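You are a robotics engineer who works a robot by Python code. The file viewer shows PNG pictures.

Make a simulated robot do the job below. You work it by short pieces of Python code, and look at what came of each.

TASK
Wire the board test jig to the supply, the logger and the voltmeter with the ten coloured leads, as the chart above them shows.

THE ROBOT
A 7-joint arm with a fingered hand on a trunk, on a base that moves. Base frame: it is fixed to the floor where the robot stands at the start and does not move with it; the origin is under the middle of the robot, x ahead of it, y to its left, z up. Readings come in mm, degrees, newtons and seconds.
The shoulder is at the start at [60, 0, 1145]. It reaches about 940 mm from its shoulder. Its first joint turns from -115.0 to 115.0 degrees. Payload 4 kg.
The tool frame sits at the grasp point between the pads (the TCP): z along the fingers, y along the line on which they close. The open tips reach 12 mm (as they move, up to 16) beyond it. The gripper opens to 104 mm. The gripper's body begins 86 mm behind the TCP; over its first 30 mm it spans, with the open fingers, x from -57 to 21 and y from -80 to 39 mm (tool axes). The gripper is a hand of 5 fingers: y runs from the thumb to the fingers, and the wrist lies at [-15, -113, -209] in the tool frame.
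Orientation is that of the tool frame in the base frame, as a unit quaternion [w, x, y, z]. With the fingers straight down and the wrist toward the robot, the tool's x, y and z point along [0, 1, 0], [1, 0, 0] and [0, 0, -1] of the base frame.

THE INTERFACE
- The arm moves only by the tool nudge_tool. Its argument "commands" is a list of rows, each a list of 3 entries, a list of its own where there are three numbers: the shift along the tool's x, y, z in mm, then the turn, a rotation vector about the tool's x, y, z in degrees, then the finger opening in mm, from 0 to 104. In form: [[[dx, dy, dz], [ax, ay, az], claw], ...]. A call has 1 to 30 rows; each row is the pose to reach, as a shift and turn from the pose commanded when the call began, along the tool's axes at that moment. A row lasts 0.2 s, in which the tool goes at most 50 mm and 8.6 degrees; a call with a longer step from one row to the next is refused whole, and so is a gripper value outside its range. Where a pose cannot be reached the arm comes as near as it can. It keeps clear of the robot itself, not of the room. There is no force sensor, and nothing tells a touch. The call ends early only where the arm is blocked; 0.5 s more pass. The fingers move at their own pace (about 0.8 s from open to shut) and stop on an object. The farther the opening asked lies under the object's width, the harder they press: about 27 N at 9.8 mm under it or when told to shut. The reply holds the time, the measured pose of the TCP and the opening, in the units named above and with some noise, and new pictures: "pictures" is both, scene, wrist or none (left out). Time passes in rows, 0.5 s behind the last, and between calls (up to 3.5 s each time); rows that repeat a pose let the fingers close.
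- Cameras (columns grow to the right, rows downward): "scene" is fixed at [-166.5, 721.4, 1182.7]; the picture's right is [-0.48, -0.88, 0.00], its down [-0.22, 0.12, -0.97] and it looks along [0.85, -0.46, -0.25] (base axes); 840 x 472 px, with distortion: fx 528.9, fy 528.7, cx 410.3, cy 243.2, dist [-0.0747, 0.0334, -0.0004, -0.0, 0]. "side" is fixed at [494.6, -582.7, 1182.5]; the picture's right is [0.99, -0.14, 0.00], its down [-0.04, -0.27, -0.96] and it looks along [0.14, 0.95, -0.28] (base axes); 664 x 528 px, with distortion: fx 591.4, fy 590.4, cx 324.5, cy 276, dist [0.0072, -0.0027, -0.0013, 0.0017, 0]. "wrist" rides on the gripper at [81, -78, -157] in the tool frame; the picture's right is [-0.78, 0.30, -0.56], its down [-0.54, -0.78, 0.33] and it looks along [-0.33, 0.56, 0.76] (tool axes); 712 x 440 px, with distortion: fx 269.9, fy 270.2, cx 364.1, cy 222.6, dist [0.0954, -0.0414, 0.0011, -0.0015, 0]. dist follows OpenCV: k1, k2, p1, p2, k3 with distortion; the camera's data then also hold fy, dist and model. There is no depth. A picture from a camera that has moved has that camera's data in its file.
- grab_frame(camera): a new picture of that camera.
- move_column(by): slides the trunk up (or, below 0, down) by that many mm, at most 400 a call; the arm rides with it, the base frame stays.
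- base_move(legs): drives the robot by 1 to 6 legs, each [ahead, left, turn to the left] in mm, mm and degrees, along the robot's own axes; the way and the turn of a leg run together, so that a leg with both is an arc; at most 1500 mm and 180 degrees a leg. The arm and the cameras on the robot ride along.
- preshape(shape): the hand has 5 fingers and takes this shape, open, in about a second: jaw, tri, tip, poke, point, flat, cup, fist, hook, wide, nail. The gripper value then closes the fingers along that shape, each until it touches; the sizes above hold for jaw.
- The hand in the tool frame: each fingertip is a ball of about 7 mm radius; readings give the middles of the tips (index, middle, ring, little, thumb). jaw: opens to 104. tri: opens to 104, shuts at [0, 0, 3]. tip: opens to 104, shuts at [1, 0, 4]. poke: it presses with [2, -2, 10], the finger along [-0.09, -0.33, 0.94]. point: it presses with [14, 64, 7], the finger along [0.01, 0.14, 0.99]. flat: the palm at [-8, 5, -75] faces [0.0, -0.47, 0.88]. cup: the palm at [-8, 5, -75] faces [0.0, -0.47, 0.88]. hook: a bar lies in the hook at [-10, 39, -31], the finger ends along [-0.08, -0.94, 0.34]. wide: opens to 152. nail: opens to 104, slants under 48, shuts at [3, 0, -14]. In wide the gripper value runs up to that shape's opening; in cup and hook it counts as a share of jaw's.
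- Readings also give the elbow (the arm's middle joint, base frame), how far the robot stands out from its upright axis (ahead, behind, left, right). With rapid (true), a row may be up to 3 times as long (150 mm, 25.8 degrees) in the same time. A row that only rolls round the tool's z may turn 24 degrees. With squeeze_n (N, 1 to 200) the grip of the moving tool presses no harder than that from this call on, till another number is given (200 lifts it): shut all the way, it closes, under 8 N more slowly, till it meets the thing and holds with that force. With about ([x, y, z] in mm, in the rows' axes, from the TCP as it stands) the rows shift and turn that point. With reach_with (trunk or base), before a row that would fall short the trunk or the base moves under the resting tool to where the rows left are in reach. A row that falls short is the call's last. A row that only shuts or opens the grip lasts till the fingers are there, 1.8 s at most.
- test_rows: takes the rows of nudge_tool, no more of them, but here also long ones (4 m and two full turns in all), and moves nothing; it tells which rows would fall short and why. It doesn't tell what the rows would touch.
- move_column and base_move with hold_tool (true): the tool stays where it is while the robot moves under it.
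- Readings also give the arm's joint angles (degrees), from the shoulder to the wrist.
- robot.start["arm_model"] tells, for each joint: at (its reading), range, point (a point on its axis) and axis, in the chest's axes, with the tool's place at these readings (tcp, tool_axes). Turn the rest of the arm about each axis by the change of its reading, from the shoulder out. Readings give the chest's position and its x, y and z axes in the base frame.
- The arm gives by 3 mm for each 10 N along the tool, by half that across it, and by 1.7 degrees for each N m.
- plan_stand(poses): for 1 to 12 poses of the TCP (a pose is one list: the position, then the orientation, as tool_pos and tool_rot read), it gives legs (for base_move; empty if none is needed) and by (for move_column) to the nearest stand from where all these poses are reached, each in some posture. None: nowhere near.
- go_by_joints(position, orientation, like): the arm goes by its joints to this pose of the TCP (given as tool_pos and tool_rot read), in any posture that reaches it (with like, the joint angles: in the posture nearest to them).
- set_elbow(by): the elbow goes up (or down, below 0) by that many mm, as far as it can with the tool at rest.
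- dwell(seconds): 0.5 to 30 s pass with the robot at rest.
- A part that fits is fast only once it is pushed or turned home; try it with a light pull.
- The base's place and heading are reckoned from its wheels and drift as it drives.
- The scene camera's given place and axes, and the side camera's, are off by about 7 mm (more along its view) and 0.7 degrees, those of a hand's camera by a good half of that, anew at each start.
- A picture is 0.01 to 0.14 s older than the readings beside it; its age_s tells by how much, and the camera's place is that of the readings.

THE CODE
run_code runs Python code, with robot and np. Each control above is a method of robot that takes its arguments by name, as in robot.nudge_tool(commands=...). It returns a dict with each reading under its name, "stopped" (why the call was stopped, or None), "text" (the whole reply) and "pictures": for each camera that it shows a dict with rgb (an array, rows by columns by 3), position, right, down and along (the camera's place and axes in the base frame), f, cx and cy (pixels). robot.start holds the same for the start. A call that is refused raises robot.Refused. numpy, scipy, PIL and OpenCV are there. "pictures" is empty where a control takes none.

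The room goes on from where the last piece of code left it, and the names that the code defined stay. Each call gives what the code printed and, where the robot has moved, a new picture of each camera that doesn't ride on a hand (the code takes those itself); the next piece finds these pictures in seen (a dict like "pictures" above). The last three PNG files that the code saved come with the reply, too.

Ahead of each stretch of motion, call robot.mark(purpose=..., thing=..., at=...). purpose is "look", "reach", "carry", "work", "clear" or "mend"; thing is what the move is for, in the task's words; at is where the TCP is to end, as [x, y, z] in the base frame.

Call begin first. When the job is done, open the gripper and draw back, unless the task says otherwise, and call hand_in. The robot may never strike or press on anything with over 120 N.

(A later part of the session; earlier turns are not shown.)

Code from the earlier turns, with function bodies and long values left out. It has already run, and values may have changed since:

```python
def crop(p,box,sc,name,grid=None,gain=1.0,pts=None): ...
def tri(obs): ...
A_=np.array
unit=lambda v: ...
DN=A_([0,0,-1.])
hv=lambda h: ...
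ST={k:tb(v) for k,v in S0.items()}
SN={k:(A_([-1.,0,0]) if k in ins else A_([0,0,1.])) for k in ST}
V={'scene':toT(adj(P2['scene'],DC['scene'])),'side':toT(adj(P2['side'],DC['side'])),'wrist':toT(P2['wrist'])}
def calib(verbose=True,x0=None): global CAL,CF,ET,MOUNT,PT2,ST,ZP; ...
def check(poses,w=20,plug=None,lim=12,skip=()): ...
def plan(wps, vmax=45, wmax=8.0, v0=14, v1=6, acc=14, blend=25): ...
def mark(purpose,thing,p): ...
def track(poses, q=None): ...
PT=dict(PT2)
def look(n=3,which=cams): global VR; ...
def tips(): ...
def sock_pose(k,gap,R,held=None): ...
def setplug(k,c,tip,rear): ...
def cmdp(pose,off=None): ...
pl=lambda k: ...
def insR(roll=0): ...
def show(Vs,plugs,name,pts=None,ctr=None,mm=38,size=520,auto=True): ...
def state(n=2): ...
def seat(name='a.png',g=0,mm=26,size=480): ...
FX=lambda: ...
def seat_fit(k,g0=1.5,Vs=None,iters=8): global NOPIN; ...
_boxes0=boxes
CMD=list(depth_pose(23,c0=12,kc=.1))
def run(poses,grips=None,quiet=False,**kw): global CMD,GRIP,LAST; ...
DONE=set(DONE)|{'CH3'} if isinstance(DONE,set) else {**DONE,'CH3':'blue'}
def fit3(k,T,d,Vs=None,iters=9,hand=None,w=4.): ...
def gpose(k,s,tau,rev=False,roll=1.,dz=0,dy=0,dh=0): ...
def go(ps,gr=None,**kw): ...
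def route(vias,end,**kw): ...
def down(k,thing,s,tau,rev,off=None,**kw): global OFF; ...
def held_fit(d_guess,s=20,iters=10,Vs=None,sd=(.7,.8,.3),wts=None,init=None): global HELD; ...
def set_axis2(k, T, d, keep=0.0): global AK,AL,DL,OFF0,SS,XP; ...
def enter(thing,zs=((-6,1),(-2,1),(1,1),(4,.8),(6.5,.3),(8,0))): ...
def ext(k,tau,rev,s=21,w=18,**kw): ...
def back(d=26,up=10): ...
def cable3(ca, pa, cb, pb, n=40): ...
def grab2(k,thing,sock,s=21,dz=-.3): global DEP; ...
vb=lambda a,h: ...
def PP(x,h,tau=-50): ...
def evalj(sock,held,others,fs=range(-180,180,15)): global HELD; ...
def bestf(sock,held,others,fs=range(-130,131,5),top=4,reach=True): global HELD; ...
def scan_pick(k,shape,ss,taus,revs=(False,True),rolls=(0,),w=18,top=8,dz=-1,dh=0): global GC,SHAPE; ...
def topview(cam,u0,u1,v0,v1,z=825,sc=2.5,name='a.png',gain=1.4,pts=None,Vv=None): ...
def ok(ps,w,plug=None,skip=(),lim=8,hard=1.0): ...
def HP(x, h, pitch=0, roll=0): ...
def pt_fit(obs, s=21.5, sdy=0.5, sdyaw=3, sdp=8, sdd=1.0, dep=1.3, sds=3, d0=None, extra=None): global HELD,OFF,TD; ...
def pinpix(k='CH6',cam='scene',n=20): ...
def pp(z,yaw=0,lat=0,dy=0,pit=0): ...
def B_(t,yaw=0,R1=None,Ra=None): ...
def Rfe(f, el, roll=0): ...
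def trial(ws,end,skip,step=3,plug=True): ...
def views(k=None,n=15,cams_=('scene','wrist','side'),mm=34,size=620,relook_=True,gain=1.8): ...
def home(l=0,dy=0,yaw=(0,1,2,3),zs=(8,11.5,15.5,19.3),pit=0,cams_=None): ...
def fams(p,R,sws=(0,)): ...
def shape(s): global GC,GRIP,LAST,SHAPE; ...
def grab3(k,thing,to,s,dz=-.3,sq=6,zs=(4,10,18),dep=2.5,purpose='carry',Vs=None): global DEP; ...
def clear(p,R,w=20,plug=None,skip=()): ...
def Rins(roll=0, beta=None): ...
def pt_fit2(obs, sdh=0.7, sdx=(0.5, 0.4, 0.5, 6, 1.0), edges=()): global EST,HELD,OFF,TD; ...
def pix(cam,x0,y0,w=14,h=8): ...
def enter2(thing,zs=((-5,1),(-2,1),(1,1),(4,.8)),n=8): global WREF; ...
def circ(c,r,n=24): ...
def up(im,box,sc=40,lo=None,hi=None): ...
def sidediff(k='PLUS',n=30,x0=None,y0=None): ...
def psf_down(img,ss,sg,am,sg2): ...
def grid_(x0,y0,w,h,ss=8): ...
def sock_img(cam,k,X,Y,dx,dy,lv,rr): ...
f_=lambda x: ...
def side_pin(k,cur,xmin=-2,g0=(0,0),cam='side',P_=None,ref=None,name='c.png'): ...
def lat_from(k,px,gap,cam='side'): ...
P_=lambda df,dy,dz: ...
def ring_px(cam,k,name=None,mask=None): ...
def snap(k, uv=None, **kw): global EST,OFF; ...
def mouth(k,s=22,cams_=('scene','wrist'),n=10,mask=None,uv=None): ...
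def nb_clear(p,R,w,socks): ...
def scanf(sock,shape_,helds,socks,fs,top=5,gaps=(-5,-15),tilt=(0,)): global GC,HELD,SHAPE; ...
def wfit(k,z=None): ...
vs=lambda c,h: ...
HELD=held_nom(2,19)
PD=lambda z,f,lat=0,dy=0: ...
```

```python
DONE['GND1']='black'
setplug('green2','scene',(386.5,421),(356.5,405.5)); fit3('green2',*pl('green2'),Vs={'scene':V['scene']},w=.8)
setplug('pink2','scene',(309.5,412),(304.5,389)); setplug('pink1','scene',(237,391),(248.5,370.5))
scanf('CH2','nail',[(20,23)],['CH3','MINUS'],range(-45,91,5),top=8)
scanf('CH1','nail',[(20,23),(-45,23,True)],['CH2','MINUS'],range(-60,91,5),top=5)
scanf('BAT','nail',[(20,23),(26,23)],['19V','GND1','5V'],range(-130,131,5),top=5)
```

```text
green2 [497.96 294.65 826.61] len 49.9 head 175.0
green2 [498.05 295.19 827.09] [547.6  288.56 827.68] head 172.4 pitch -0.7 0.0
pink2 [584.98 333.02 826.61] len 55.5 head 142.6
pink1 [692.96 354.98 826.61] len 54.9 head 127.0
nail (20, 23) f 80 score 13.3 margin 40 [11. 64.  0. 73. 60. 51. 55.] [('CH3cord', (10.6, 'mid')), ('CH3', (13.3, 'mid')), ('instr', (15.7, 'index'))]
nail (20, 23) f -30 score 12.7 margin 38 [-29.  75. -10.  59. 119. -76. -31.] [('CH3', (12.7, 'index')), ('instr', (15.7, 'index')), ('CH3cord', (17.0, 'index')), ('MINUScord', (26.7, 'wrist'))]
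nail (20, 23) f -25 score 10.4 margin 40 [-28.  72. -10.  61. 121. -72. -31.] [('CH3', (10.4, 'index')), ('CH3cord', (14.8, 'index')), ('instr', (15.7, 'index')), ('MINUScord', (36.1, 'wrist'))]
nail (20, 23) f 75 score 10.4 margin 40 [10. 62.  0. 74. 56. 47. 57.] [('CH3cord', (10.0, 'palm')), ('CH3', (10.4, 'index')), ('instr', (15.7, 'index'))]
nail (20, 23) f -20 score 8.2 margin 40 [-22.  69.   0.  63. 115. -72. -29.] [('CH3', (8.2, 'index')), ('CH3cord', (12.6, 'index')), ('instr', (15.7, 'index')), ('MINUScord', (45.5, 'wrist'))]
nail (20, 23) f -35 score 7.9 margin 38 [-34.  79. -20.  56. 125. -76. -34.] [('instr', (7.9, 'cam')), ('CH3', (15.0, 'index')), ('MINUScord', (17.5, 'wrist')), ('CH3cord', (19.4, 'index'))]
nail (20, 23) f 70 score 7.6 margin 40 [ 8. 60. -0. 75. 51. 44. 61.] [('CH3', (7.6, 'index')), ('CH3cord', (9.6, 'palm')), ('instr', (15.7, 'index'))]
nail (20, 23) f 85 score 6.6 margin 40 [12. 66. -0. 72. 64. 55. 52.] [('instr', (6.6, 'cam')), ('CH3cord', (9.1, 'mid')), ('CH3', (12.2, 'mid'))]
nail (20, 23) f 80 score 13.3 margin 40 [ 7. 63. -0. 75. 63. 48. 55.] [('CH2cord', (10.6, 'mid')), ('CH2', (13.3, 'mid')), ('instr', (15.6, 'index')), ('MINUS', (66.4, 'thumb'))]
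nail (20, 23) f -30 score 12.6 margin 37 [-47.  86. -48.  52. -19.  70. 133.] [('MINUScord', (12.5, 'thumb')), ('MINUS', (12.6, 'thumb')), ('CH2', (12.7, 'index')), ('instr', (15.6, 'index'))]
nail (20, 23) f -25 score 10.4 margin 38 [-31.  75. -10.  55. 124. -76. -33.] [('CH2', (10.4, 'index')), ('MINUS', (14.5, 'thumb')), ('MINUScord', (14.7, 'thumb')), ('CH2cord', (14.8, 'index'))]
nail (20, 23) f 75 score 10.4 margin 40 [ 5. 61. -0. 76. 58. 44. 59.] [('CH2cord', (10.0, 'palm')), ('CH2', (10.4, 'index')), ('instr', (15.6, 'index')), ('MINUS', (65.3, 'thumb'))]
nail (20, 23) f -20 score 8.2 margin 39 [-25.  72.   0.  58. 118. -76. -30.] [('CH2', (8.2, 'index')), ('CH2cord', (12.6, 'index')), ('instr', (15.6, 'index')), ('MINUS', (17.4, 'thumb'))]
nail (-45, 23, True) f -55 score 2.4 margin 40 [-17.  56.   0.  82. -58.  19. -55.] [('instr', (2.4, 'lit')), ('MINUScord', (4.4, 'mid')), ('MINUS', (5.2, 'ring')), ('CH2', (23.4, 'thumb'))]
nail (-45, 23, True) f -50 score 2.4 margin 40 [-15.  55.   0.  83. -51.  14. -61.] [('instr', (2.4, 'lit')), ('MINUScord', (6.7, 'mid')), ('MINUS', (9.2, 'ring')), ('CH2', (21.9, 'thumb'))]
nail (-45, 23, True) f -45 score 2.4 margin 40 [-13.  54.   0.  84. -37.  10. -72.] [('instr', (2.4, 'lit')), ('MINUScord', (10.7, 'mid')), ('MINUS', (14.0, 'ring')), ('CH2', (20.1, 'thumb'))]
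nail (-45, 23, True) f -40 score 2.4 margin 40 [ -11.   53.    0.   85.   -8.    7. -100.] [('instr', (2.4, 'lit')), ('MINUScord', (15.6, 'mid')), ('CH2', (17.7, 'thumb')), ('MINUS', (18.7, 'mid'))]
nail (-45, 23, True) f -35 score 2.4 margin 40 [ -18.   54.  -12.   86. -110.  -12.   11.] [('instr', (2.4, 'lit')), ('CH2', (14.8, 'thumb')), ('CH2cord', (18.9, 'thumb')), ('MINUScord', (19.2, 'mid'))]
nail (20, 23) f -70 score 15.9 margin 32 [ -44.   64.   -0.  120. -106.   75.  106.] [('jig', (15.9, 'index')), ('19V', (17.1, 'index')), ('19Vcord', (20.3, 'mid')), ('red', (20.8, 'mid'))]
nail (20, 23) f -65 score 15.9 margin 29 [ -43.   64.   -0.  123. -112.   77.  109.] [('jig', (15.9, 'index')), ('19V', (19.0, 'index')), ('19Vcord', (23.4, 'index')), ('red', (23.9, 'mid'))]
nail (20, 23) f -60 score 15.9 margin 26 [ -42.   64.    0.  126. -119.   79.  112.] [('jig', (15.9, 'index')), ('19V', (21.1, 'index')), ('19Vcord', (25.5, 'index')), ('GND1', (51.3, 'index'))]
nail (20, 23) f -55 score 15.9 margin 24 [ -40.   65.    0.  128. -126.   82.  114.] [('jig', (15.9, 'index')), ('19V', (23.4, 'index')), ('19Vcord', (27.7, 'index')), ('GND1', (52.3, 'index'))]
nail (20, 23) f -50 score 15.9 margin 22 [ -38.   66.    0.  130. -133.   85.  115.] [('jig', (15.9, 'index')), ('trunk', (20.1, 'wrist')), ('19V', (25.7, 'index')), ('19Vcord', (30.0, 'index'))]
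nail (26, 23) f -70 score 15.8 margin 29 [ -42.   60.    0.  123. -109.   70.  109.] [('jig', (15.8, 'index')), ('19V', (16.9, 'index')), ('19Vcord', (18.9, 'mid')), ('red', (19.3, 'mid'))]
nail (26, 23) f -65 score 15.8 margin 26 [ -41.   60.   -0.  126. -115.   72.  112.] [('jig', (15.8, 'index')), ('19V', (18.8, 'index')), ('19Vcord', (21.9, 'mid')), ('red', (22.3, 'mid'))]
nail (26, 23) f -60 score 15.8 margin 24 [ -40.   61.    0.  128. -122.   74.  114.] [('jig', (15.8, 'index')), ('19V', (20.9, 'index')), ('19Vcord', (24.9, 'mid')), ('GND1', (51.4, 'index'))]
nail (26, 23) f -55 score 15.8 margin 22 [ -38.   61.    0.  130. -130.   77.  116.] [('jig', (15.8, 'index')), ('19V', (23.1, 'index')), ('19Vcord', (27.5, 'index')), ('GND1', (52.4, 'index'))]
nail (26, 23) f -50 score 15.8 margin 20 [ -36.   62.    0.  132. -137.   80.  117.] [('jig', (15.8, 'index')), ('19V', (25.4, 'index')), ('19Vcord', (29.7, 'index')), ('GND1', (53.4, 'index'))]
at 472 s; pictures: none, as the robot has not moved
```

```python
kw=dict(roll=1e-6,dz=-1.2)
gp=gpose('green2',22,20,False,**kw); hp=cmdp((gp[0]+[0,0,17],gp[1]),A_([0,-.5,0]))
c=CMD[0]; ps=route([(c+[-22,1.5,4],0),(c+[-42,5,45],.08),(A_([560,150,940.]),.55),(hp[0]+[0,-8,40],.97)],hp,v0=7,acc=9,v1=5)
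print(track(ps).round()[::3]); print([nb_clear(*p,11,['19V','5V']) for p in ps[:3]])
if ok(ps[2:],14,skip=('green2',)):
    mark('clear','black lead plug in GND1',ps[2][0]); run([(c+[-1,0,-.8],CMD[1])],11,quiet=True)
    mark('reach','green lead plug',gp[0]); go(ps,[11,11,11,11]+[18]*(len(ps)-4))
    look(1); look(4); print('est-cmd',EST[0]-CMD[0]); T0=PT['green2'][0]; T,d=wfit('green2'); print('moved',T-T0); show(V,[(T,d)],'a.png',tips(),mm=40,size=420)
    for k in ('GND1','19V','5V'): seat_fit(k,1.5,FX())
    show(FX(),[(ST[k]-SN[k]*15,-SN[k]) for k in ('GND1','19V','5V','3V3','CORE')],'b.png',mm=90,size=700,ctr=ST['5V']+[0,0,15])
```

```text
[[  64.   83.   39.  127.  -65.  -43. -111.]
 [  64.   68.   45.  138.  -51.  -38. -107.]
 [  49.   50.   54.  136.  -25.  -20.  -87.]
 [  35.   49.   57.  124.  -31.    5.  -54.]
 [  21.   64.   55.  107.  -23.   22.  -48.]
 [  14.   73.   52.   97.  -18.   27.  -51.]]
[{'19V': (4.3, 'index'), '19Vcord': (7.4, 'mid'), '5V': (5.3, 'thumb'), '5Vcord': (10.4, 'thumb')}, {'19V': (15.8, 'index'), '19Vcord': (18.6, 'index'), '5V': (19.7, 'thumb'), '5Vcord': (22.7, 'thumb')}, {'19V': (35.1, 'index'), '19Vcord': (29.5, 'index'), '5V': (39.0, 'thumb'), '5Vcord': (35.0, 'thumb')}]
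15 {} reach ok
at [533.39 290.18 829.7 ] err [ 0.89 -0.9   0.  ] grip 19.0 q [  9.  68.  43.  97.   3.  26. -68.]
est-cmd [ 1.15 -0.37 -0.13]
green2 [500.7  295.   826.61] head 170.9
moved [ 2.66 -0.19 -0.48]
  gap -1.2 dir [-0.    0.03 -1.  ] step 0.00 [0.12 0.18 0.13 0.48 0.33]
  gap -0.8 dir [ 0.01  0.   -1.  ] step 0.00 [0.07 0.11 0.18 0.26 0.18]
  gap -0.8 dir [ 0.    0.01 -1.  ] step 0.01 [0.08 0.13 0.18 0.31 0.2 ]
at 478 s; pictures: scene, side, a.png, b.png
```

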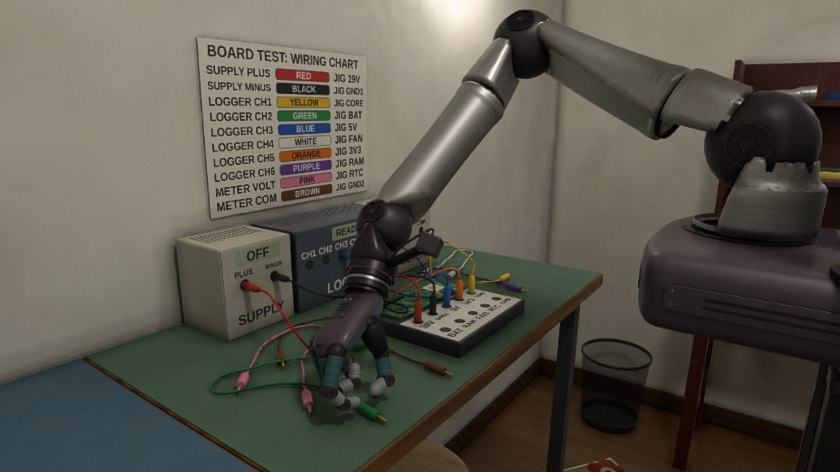

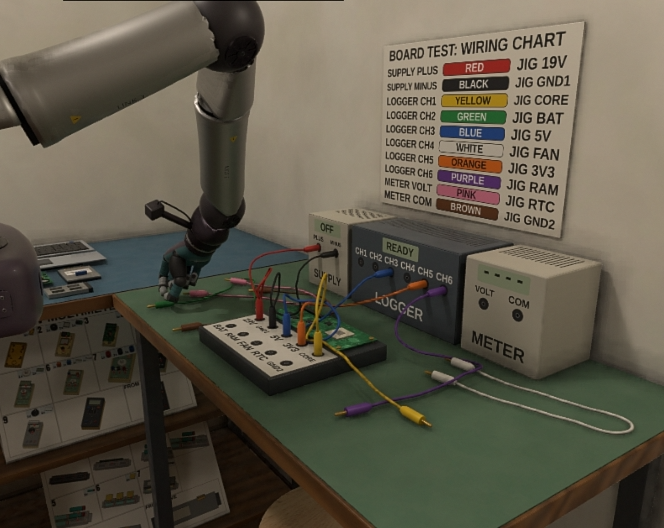

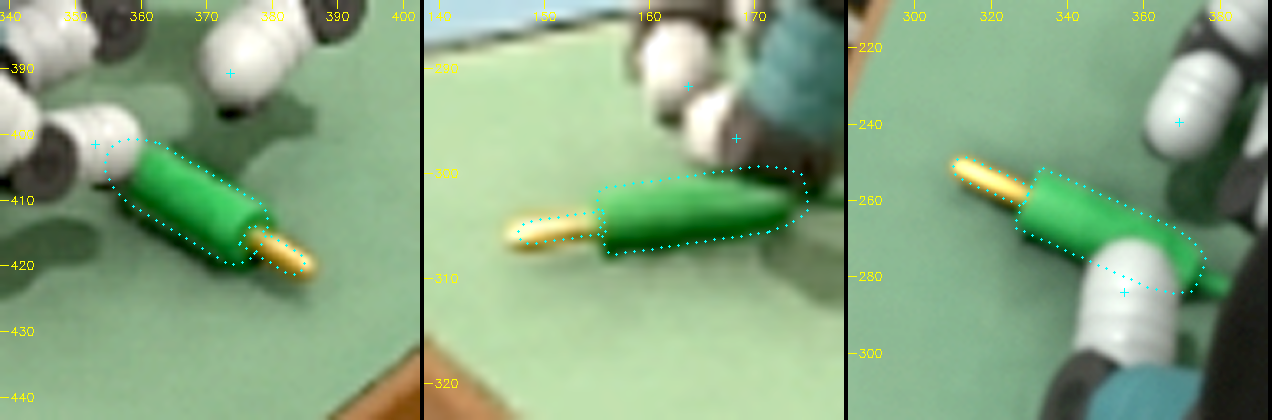

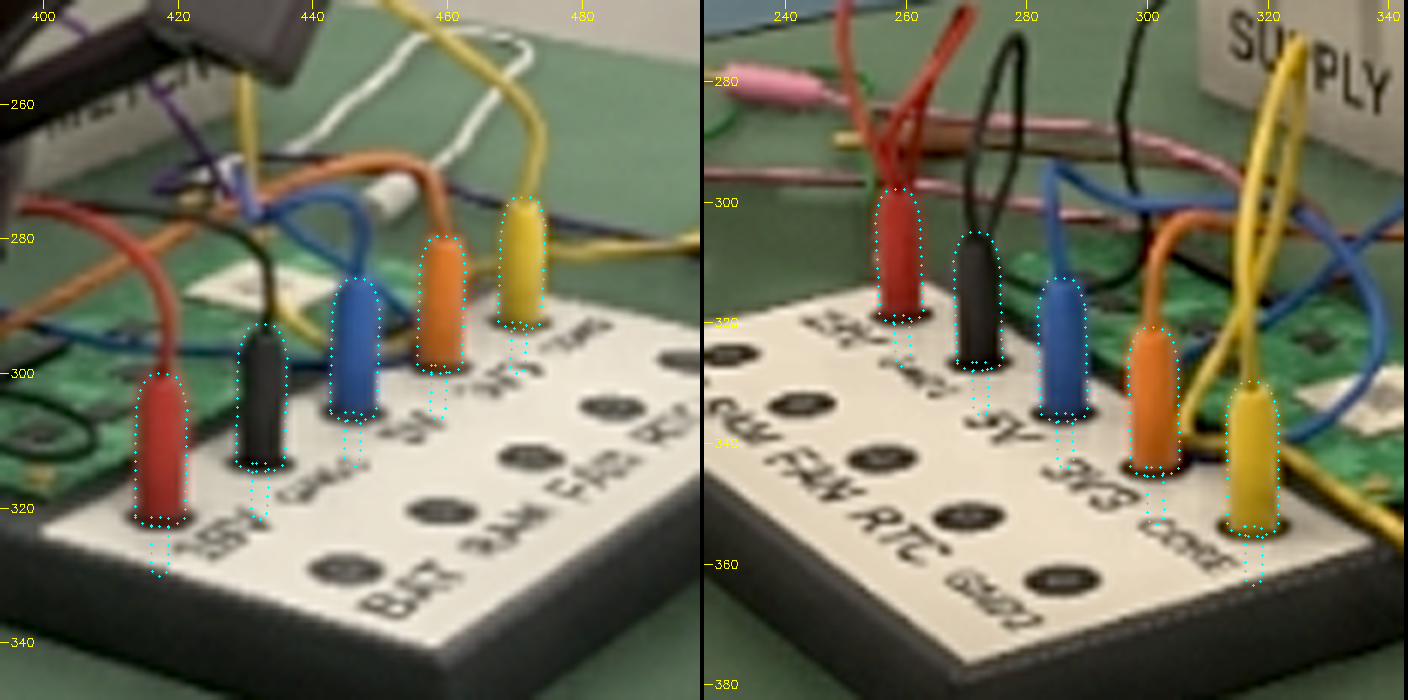

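```python
def stood(k,tol=1.3):
    ft=tips(); T,d=wfit(k); y=unit(np.cross(DN,d)); s=(T-ft)@d-15; la=(ft-T)@y; print('s',s,'lateral',la,'z',ft[:,2]); return ft[:,2].max()<828.2+tol and s.max()<26.5 and s.min()>16 and abs(la.sum())<7
down('green2','green lead plug',22,20,False,**kw)
if stood('green2'): print(grab2('green2','green lead plug to CH2','CH2',s=22,dz=-.4))
else: show(V,[pl('green2')],'a.png',tips(),mm=40,size=420)
```

```text
loc: none
  give [-0.62  0.73  0.95] tips z [827.88 827.84] lateral [ 17.52 -16.27] s [20.82 21.9 ] span 33.8 [  3.1  16.9 -14.    2.2 -16.9 -14.3]
green2 [500.38 295.75 826.61] head 171.2
s [21.36 22.23] lateral [ 16.59 -17.21] z [827.88 827.84]
loc: none
lifted: span 22.1 grip 8.0
dir [-0.99  0.11 -0.01] pitch 20.3 yaw -2.4 step 0.00 [0.05 0.07 0.12 0.12 0.13] s [20.27 21.49] past axis [-0.34 -0.95] y [ 11.93 -10.07]
depth 0.7
True
at 482 s; pictures: scene, side, a.png
```

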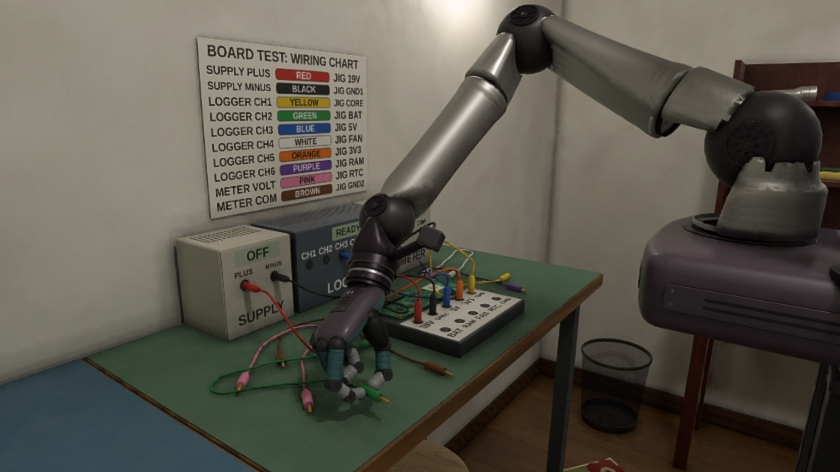

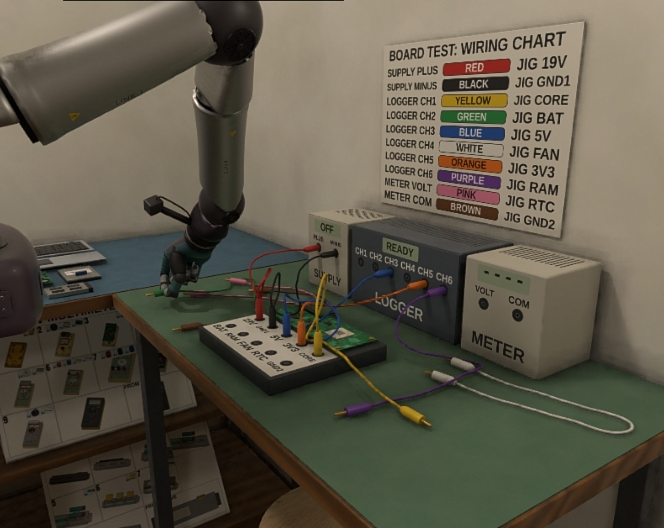

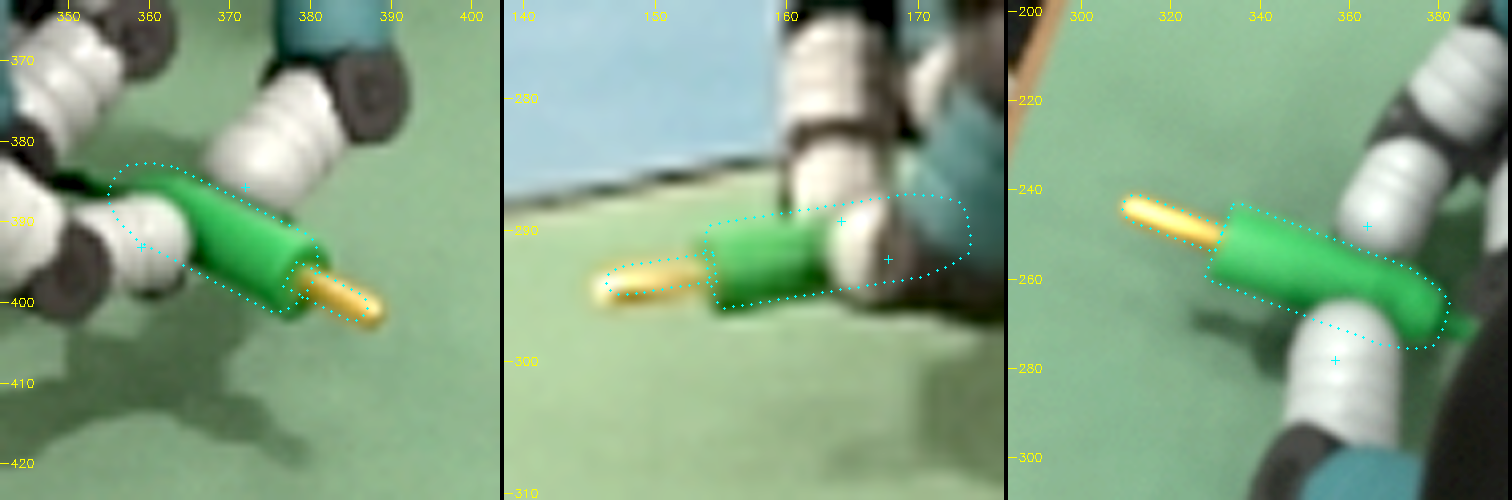

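```python
PT.pop('green2')
ws=[HP((540,298,905),168,3),HP((610,335,985),150,8),HP((680,340,1060),125,10,-5),HP((665,285,1150),100,10,-10)]
ps=plan([CMD]+ws,v0=10,v1=12,acc=8,vmax=32,wmax=7); print(track(ps).round()[::3])
if ok(ps,10,HELD): go(ps,0)
look(1); look(3); print(np.linalg.norm(np.diff(tips(),axis=0)))
crop(V['scene'],(170,100,470,430),3.2,'a.png',grid=20,gain=1.5); crop(V['side'],(130,90,370,350),4,'b.png',grid=20,gain=1.6)
```

```text
[[ 10.  67.  45.  98.   2.  26. -63.]
 [ 12.  61.  50.  98.   3.  28. -50.]
 [  8.  53.  47.  91.  11.  29. -36.]
 [  3.  44.  40.  86.  11.  29. -12.]
 [  1.  28.  31.  92.  12.  30.  10.]]
15 {} reach ok
at [ 660.6   288.71 1138.8 ] err [-1.2  -0.57  2.59] grip 8.0 q [-8. 21. 19. 94. 19. 32. 12.]
22.36559858353901
at 487 s; pictures: scene, side, a.png, b.png
```

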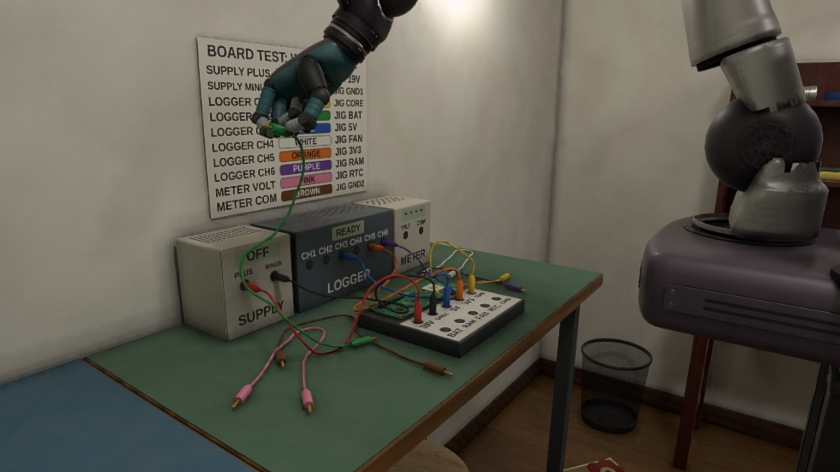

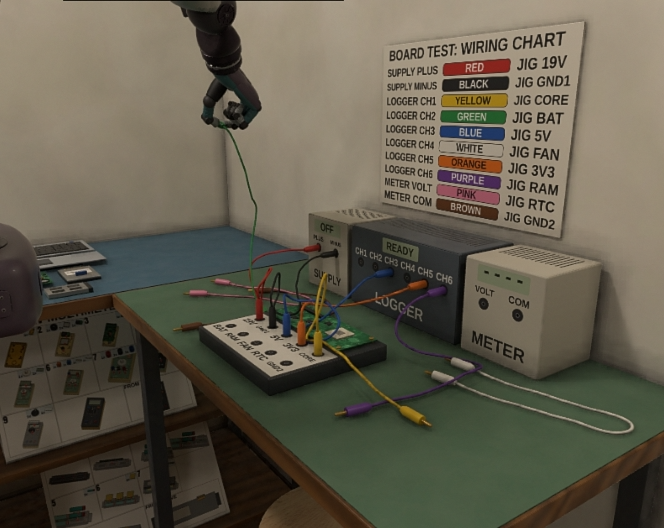

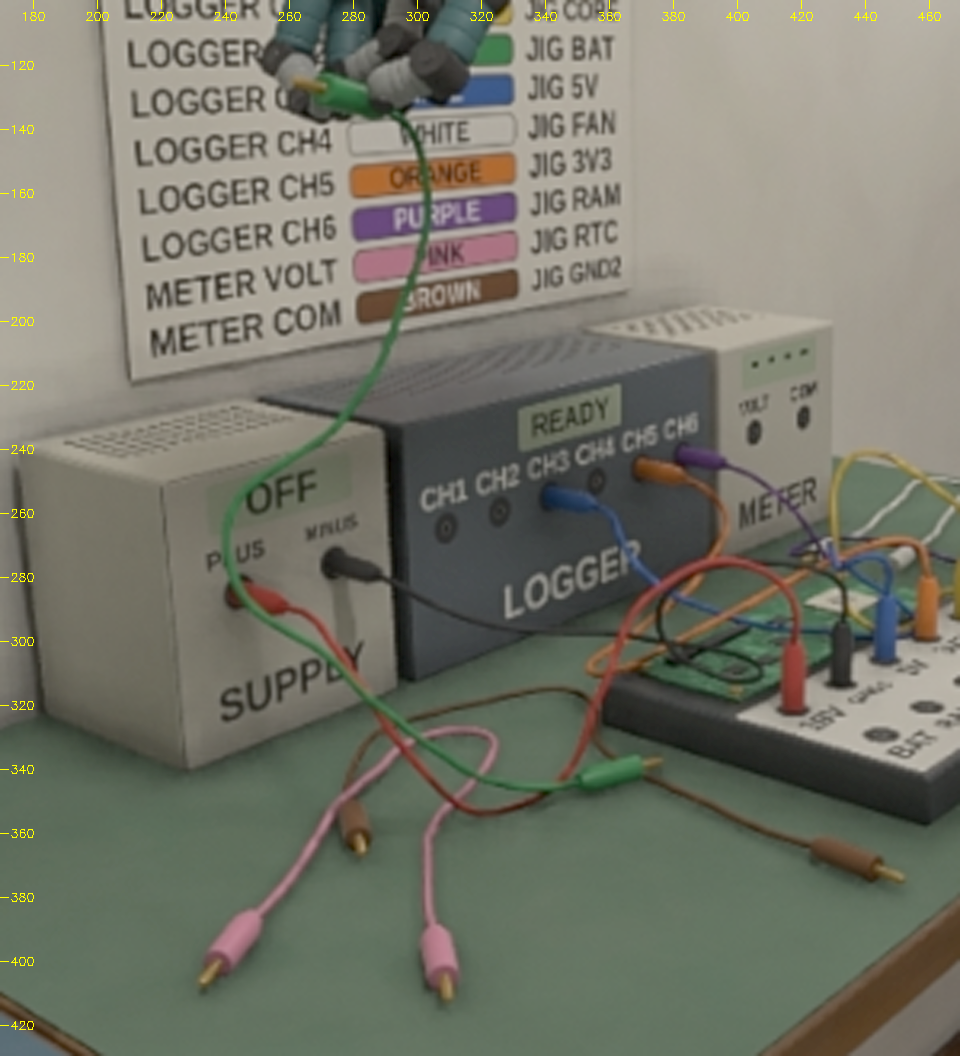

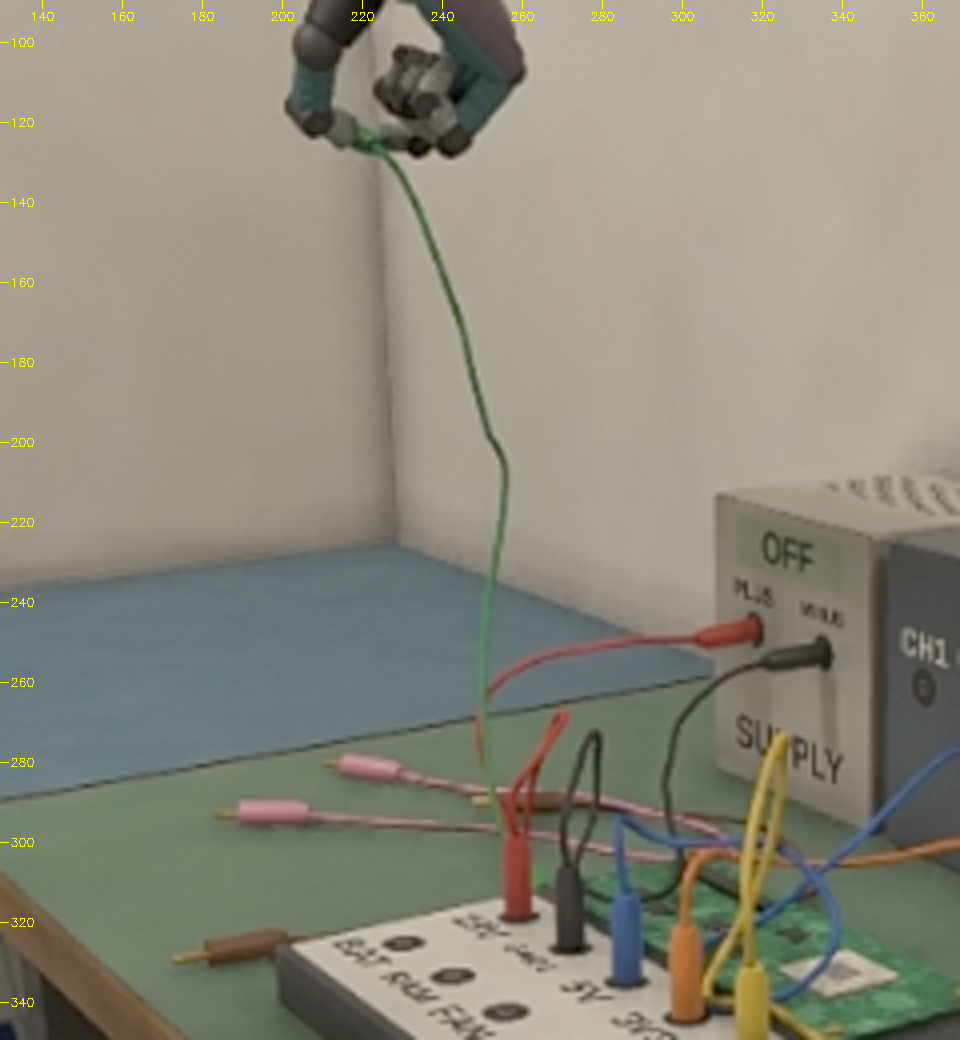

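```python
ws=[HP((585,300,1170),92,10,-10),HP((515,295,1205),80,10,-10),HP((505,262,1256),68,10,-10)]
ps=plan([CMD]+ws,v0=10,v1=8,acc=8,vmax=26,wmax=7); print(track(ps).round()[::3])
if ok(ps,10,HELD): go(ps,0)
look(1); look(3); print(np.linalg.norm(np.diff(tips(),axis=0)))
crop(V['scene'],(200,200,480,440),4,'a.png',grid=20,gain=1.5); crop(V['side'],(130,200,310,350),6,'b.png',grid=20,gain=1.6)
```

```text
[[-10.  20.  16.  95.  19.  32.  14.]
 [-16.   9.  16. 105.  10.  29.  34.]
 [-41.  -3.  -0. 112. -10.  33.  68.]
 [-45. -11.  -0. 111. -21.  47.  88.]]
11 {} reach ok
at [ 503.06  265.14 1243.5 ] err [-1.5  -2.19  1.29] grip 6.9 q [-23. -13.  18. 111. -15.  47.  84.]
22.514661889533286
at 491 s; pictures: scene, side, a.png, b.png
```

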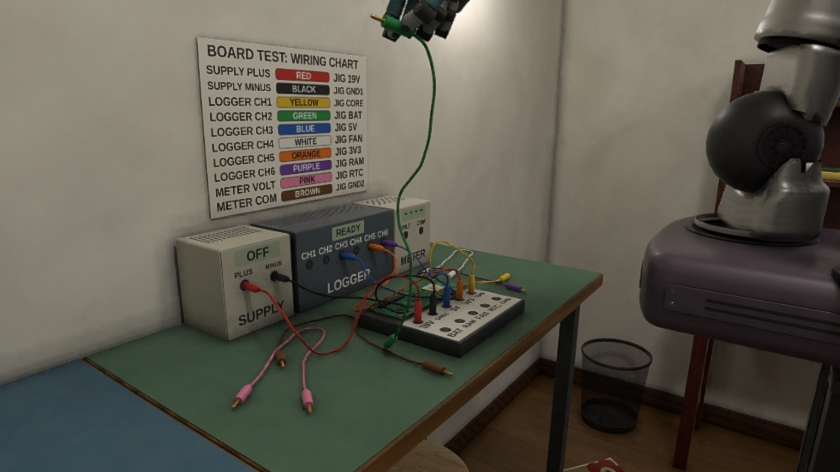

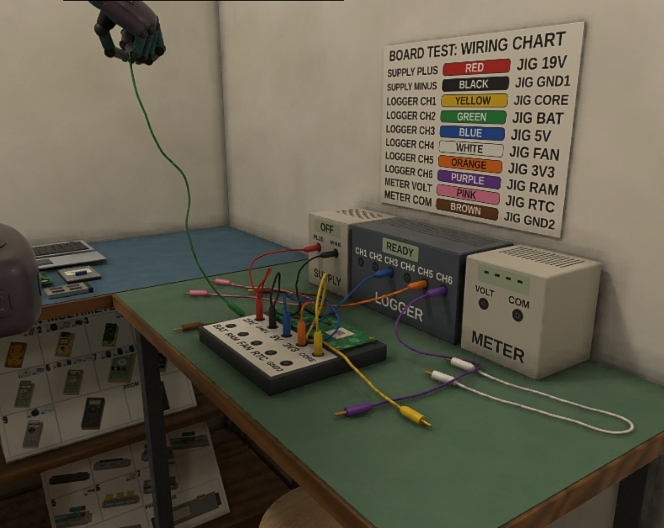

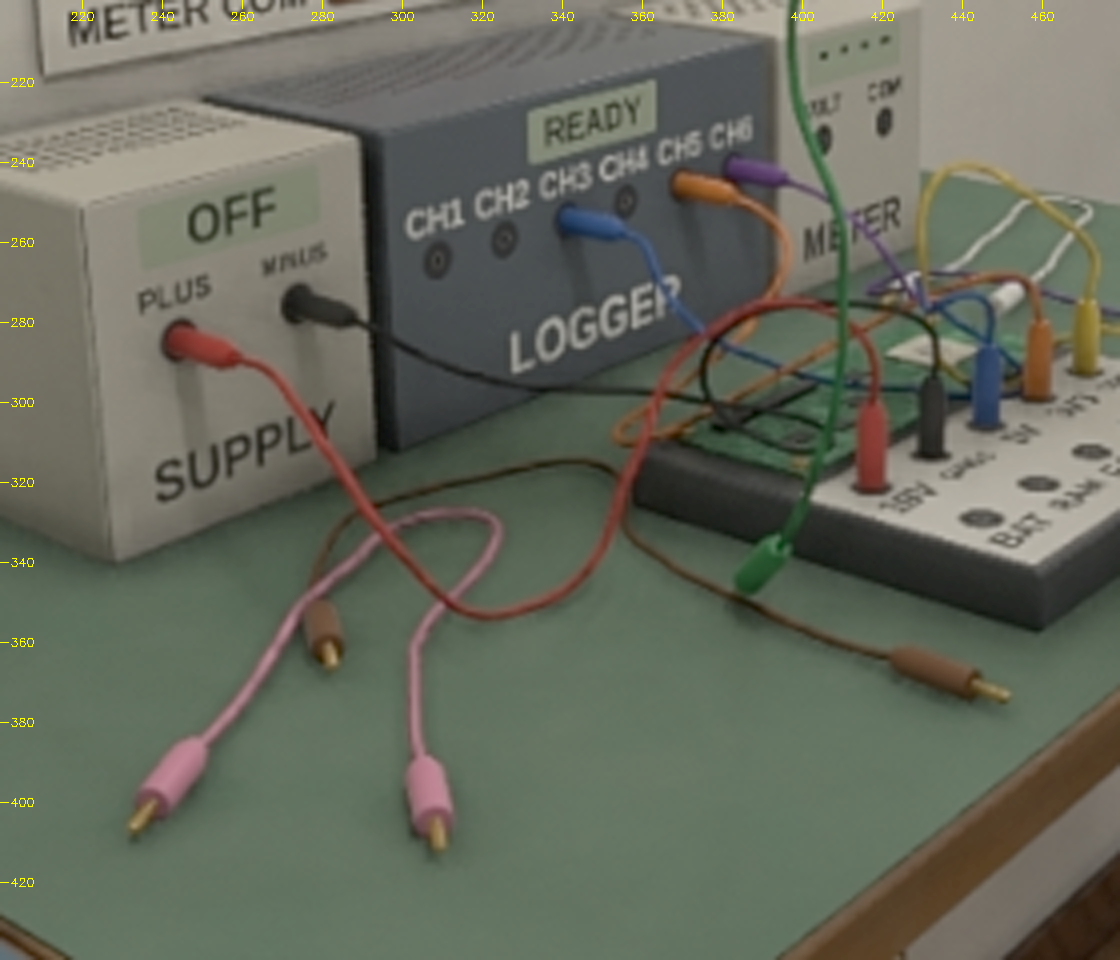

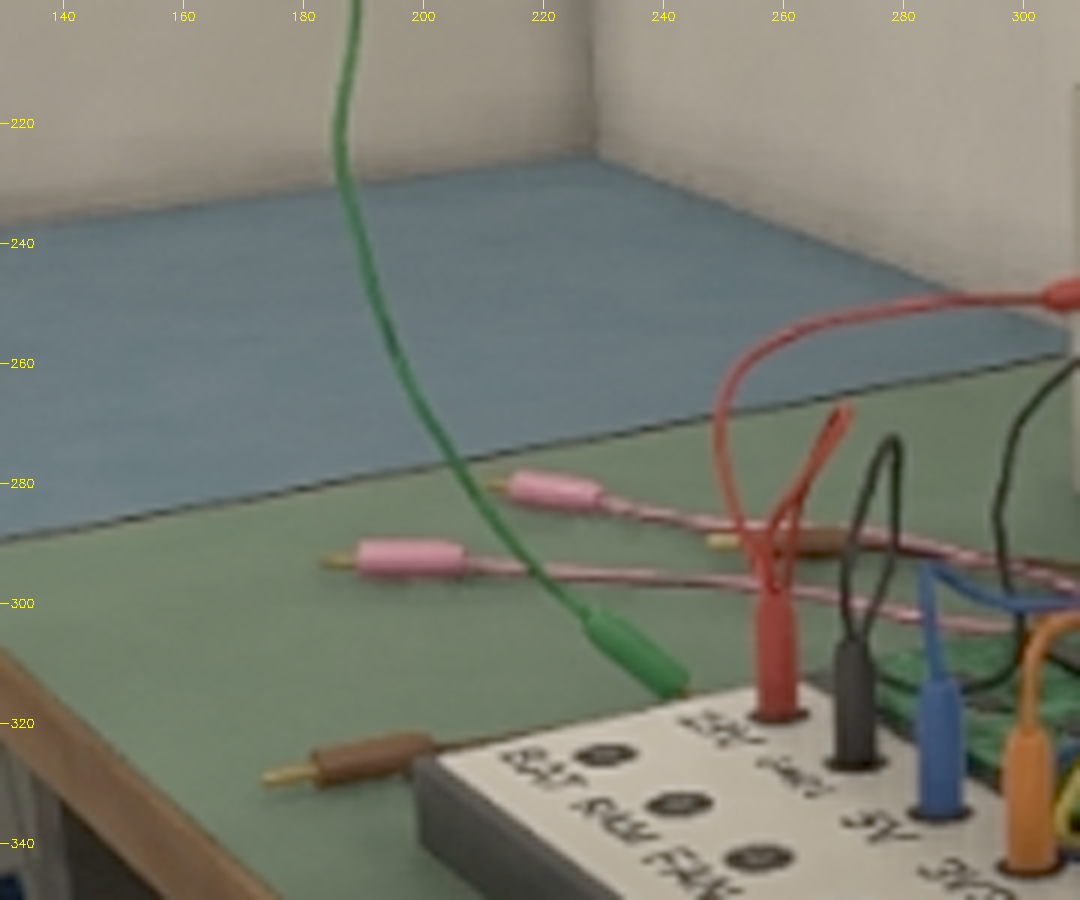

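```python
Rin=insR(-22); end=sock_pose('CH2',13,Rin)
ws=[HP((535,315,1290),58,10,-8),HP((595,245,1302),42,10,-3),HP((680,160,1270),26,8,5),HP((735,90,1130),10,4,14),(sock_pose('CH2',32,Rin)[0]+[0,8,50],Rin)]
PT.pop('green1',None)
ps=plan([CMD]+ws+[end],v0=10,v1=4,acc=8,vmax=30); print(len(ps)); print(track(ps).round()[::2]); print(ok(ps,10,HELD))
```

```text
26
[[-20. -11.  23. 108. -16.  48.  87.]
 [-16.  -4.  34.  99. -27.  56. 102.]
 [-49.   0.  -0.  94. -37.  63. 113.]
 [-44.   3.   0.  92. -42.  66. 118.]
 [-39.   8.   0.  91. -47.  68. 121.]
 [-35.  13.  -0.  89. -51.  69. 126.]
 [-33.  20.   0.  90. -55.  70. 134.]
 [-30.  27.   0.  89. -59.  71. 140.]
 [-28.  35.   0.  87. -61.  72. 146.]
 [-27.  44.   0.  84. -63.  73. 151.]
 [-26.  53.   0.  79. -64.  75. 154.]
 [-25.  62.   0.  73. -65.  76. 156.]
 [-24.  67.   0.  69. -66.  75. 157.]]
26 {} reach ok
True
at 491 s; pictures: scene, side
```

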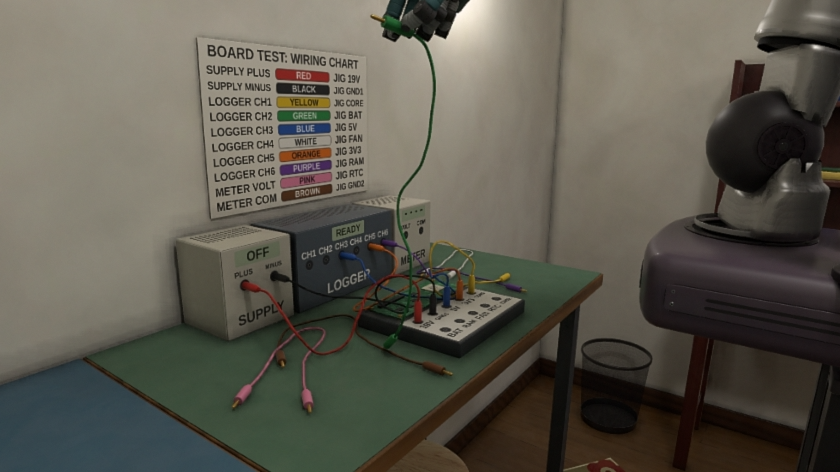

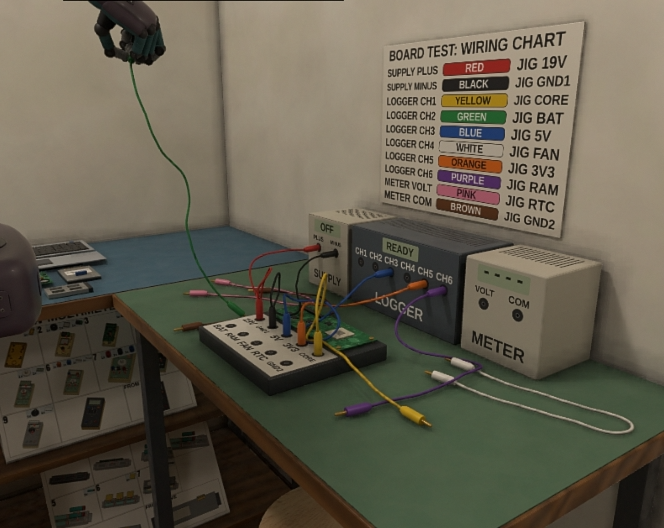

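```python
ps=plan([CMD]+ws[:3],v0=10,v1=10,acc=6,vmax=24,blend=18)
if ok(ps,10,HELD): go(ps,0)
look(1); look(2); print(np.linalg.norm(np.diff(tips(),axis=0)))
crop(V['scene'],(200,200,480,440),4,'a.png',grid=20,gain=1.5); crop(V['side'],(130,200,310,350),6,'b.png',grid=20,gain=1.6)
```

```text
14 {} reach ok
at [ 685.01  159.58 1257.2 ] err [ 0.54 -1.09  1.28] grip 7.5 q [-18.  12.  21.  89. -55.  72. 128.]
23.745525894365834
at 494 s; pictures: scene, side, a.png, b.png
```

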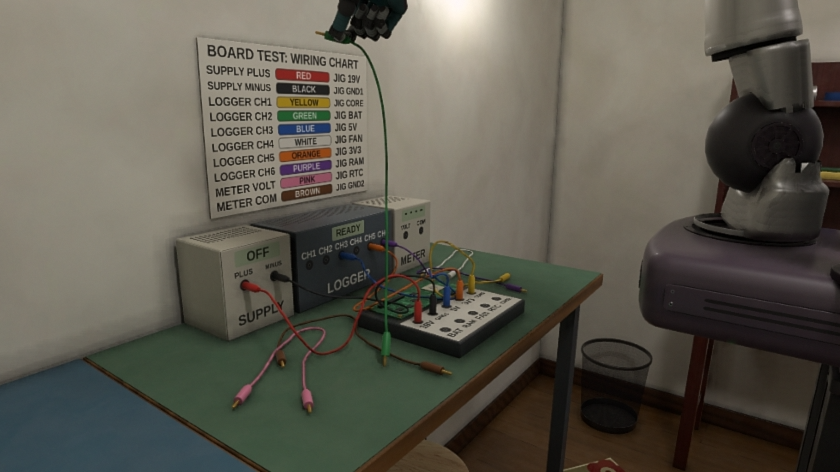

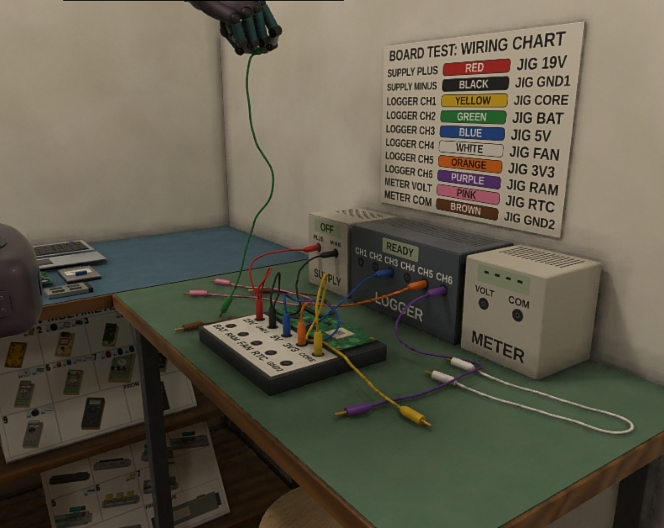

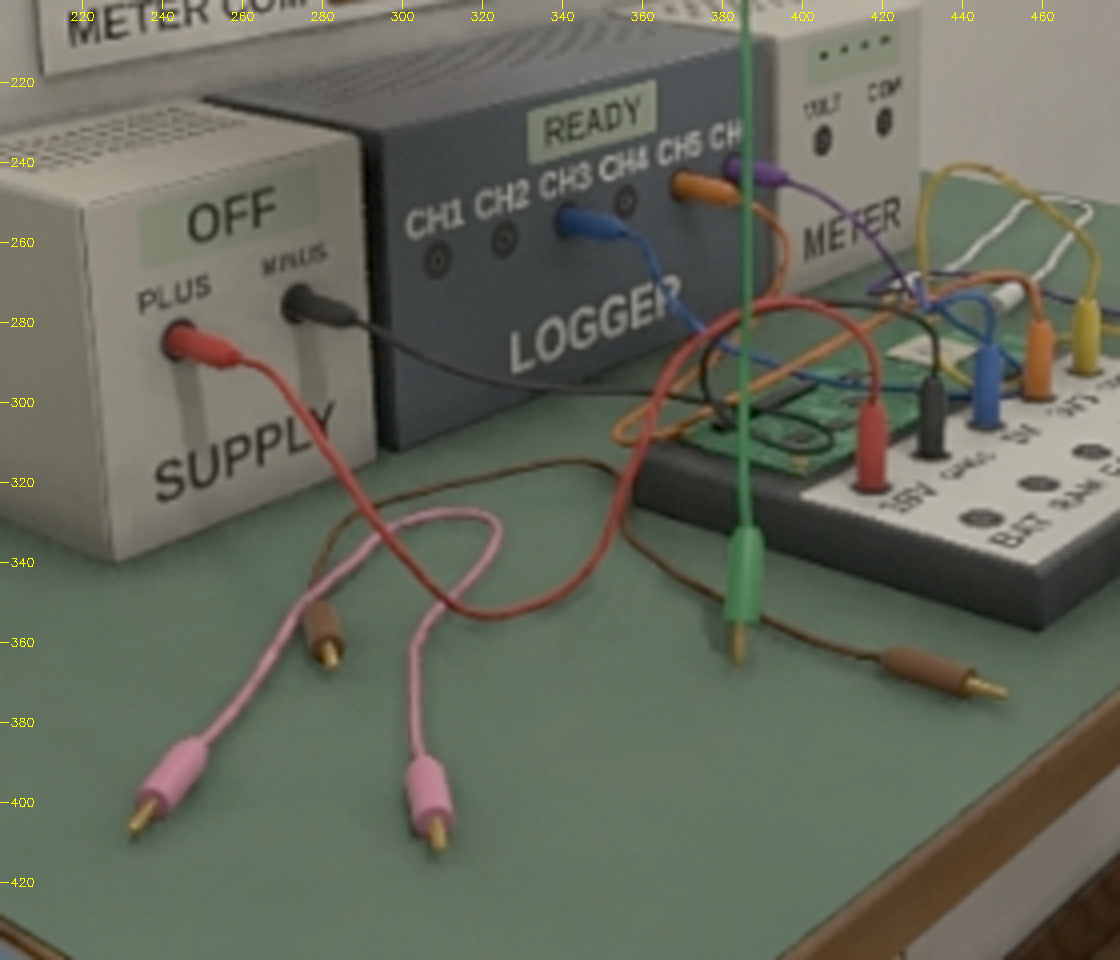

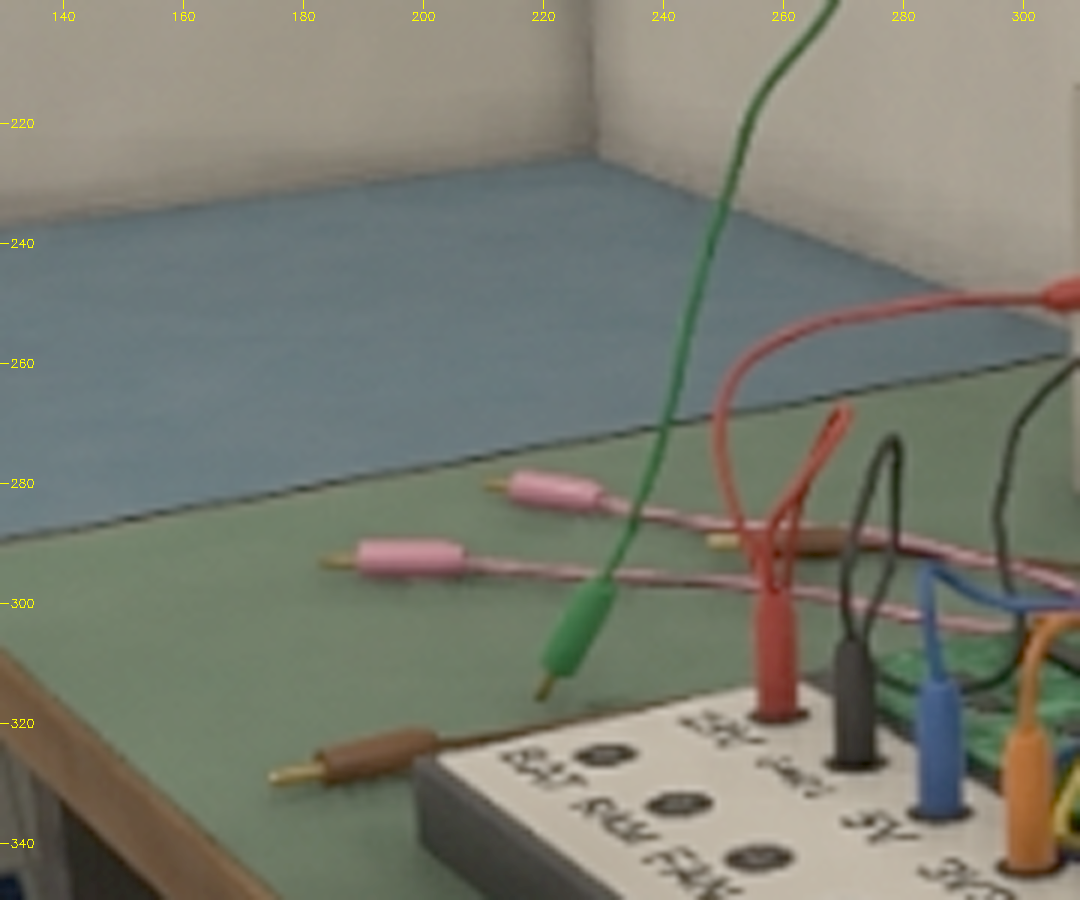

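```python
print(tri([(V['scene'],(384,365)),(V['side'],(219.3,316))]),tri([(V['scene'],(386.5,332)),(V['side'],(230.5,295.5))]))
setplug('brown2','scene',(451,373),(420,363.5))
for tipp,h in (((590,180),143),((570,205),140),((550,230),138)):
    T_=A_([*tipp,ZP]); PT['green1']=(T_,T_-50*hv(h)); print(tipp); scan_pick('green1','nail',(22,),(15,20),revs=(False,),top=2)
```

```text
(array([592.01, 180.57, 821.68]), [array([0.1, 0.1]), array([ 0.1, -0.1])]) (array([605.04, 158.82, 862.56]), [array([-0.3, -0.6]), array([-0.3,  0.5])])
brown2 [498.37 151.81 826.61] len 50.0 head -177.6
(590, 180)
nail s 22 rev False tau 15 roll 0 clear -23.4 margin 40 [  -4.   57.   -0.  102.   84.   36. -121.] [(('red', 'wrist'), (-23.4, 0)), (('red', 'palm'), (-18.3, 0)), (('red', 'ring'), (-3.3, 0))]
nail s 22 rev False tau 20 roll 0 clear -30.9 margin 40 [  -3.   58.    0.   99.   79.   40. -114.] [(('red', 'wrist'), (-30.9, 0)), (('red', 'palm'), (-12.4, 0)), (('red', 'ring'), (0.4, 0))]
(570, 205)
nail s 22 rev False tau 15 roll 0 clear -7.3 margin 40 [  -8.   55.   -0.  107.   96.   34. -127.] [(('red', 'lit'), (-7.3, 0)), (('red', 'palm'), (-2.2, 0)), (('red', 'wrist'), (3.2, 0))]
nail s 22 rev False tau 20 roll 0 clear -7.7 margin 40 [  -6.   57.   -0.  104.   89.   38. -120.] [(('red', 'palm'), (-7.7, 0)), (('red', 'lit'), (-7.6, 0)), (('red', 'wrist'), (-7.3, 0))]
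(550, 230)
nail s 22 rev False tau 15 roll 0 clear 8.8 margin 40 [-12.  54.   0. 111. -73. -33.  47.] [(('brown2', 'thumb'), (8.8, 0)), (('table', 'mid'), (9.1, 0)), (('table', 'ring'), (9.3, 0))]
nail s 22 rev False tau 20 roll 0 clear 6.3 margin 40 [ -10.   56.    0.  109.   99.   36. -125.] [(('table', 'ring'), (6.3, 0)), (('table', 'mid'), (7.7, 0)), (('brown2', 'thumb'), (8.6, 0))]
at 494 s; pictures: none, as the robot has not moved
```

```python
PT.pop('green1')
ws2=[HP((625,205,1297),26,8,5),HP((565,258,1297),26,8,5),HP((562,260,1280),26,8,5)]
ps=plan([CMD]+ws2,v0=10,v1=4,acc=5,vmax=18,blend=10)+plan([ws2[-1],HP((650,215,1255),22,8,6)],v0=8,v1=12,acc=6,vmax=24)
if ok(ps,10,HELD): go(ps,0)
look(1); look(2); print(np.linalg.norm(np.diff(tips(),axis=0)))
crop(V['scene'],(200,200,480,440),4,'a.png',grid=20,gain=1.5); crop(V['side'],(130,200,310,350),6,'b.png',grid=20,gain=1.6)
```

```text
19 {} reach ok
at [ 653.82  213.6  1240.8 ] err [-0.78 -1.52 -0.14] grip 7.5 q [-26.  17.  23.  86. -58.  83. 138.]
23.745525894365894
at 500 s; pictures: scene, side, a.png, b.png
```

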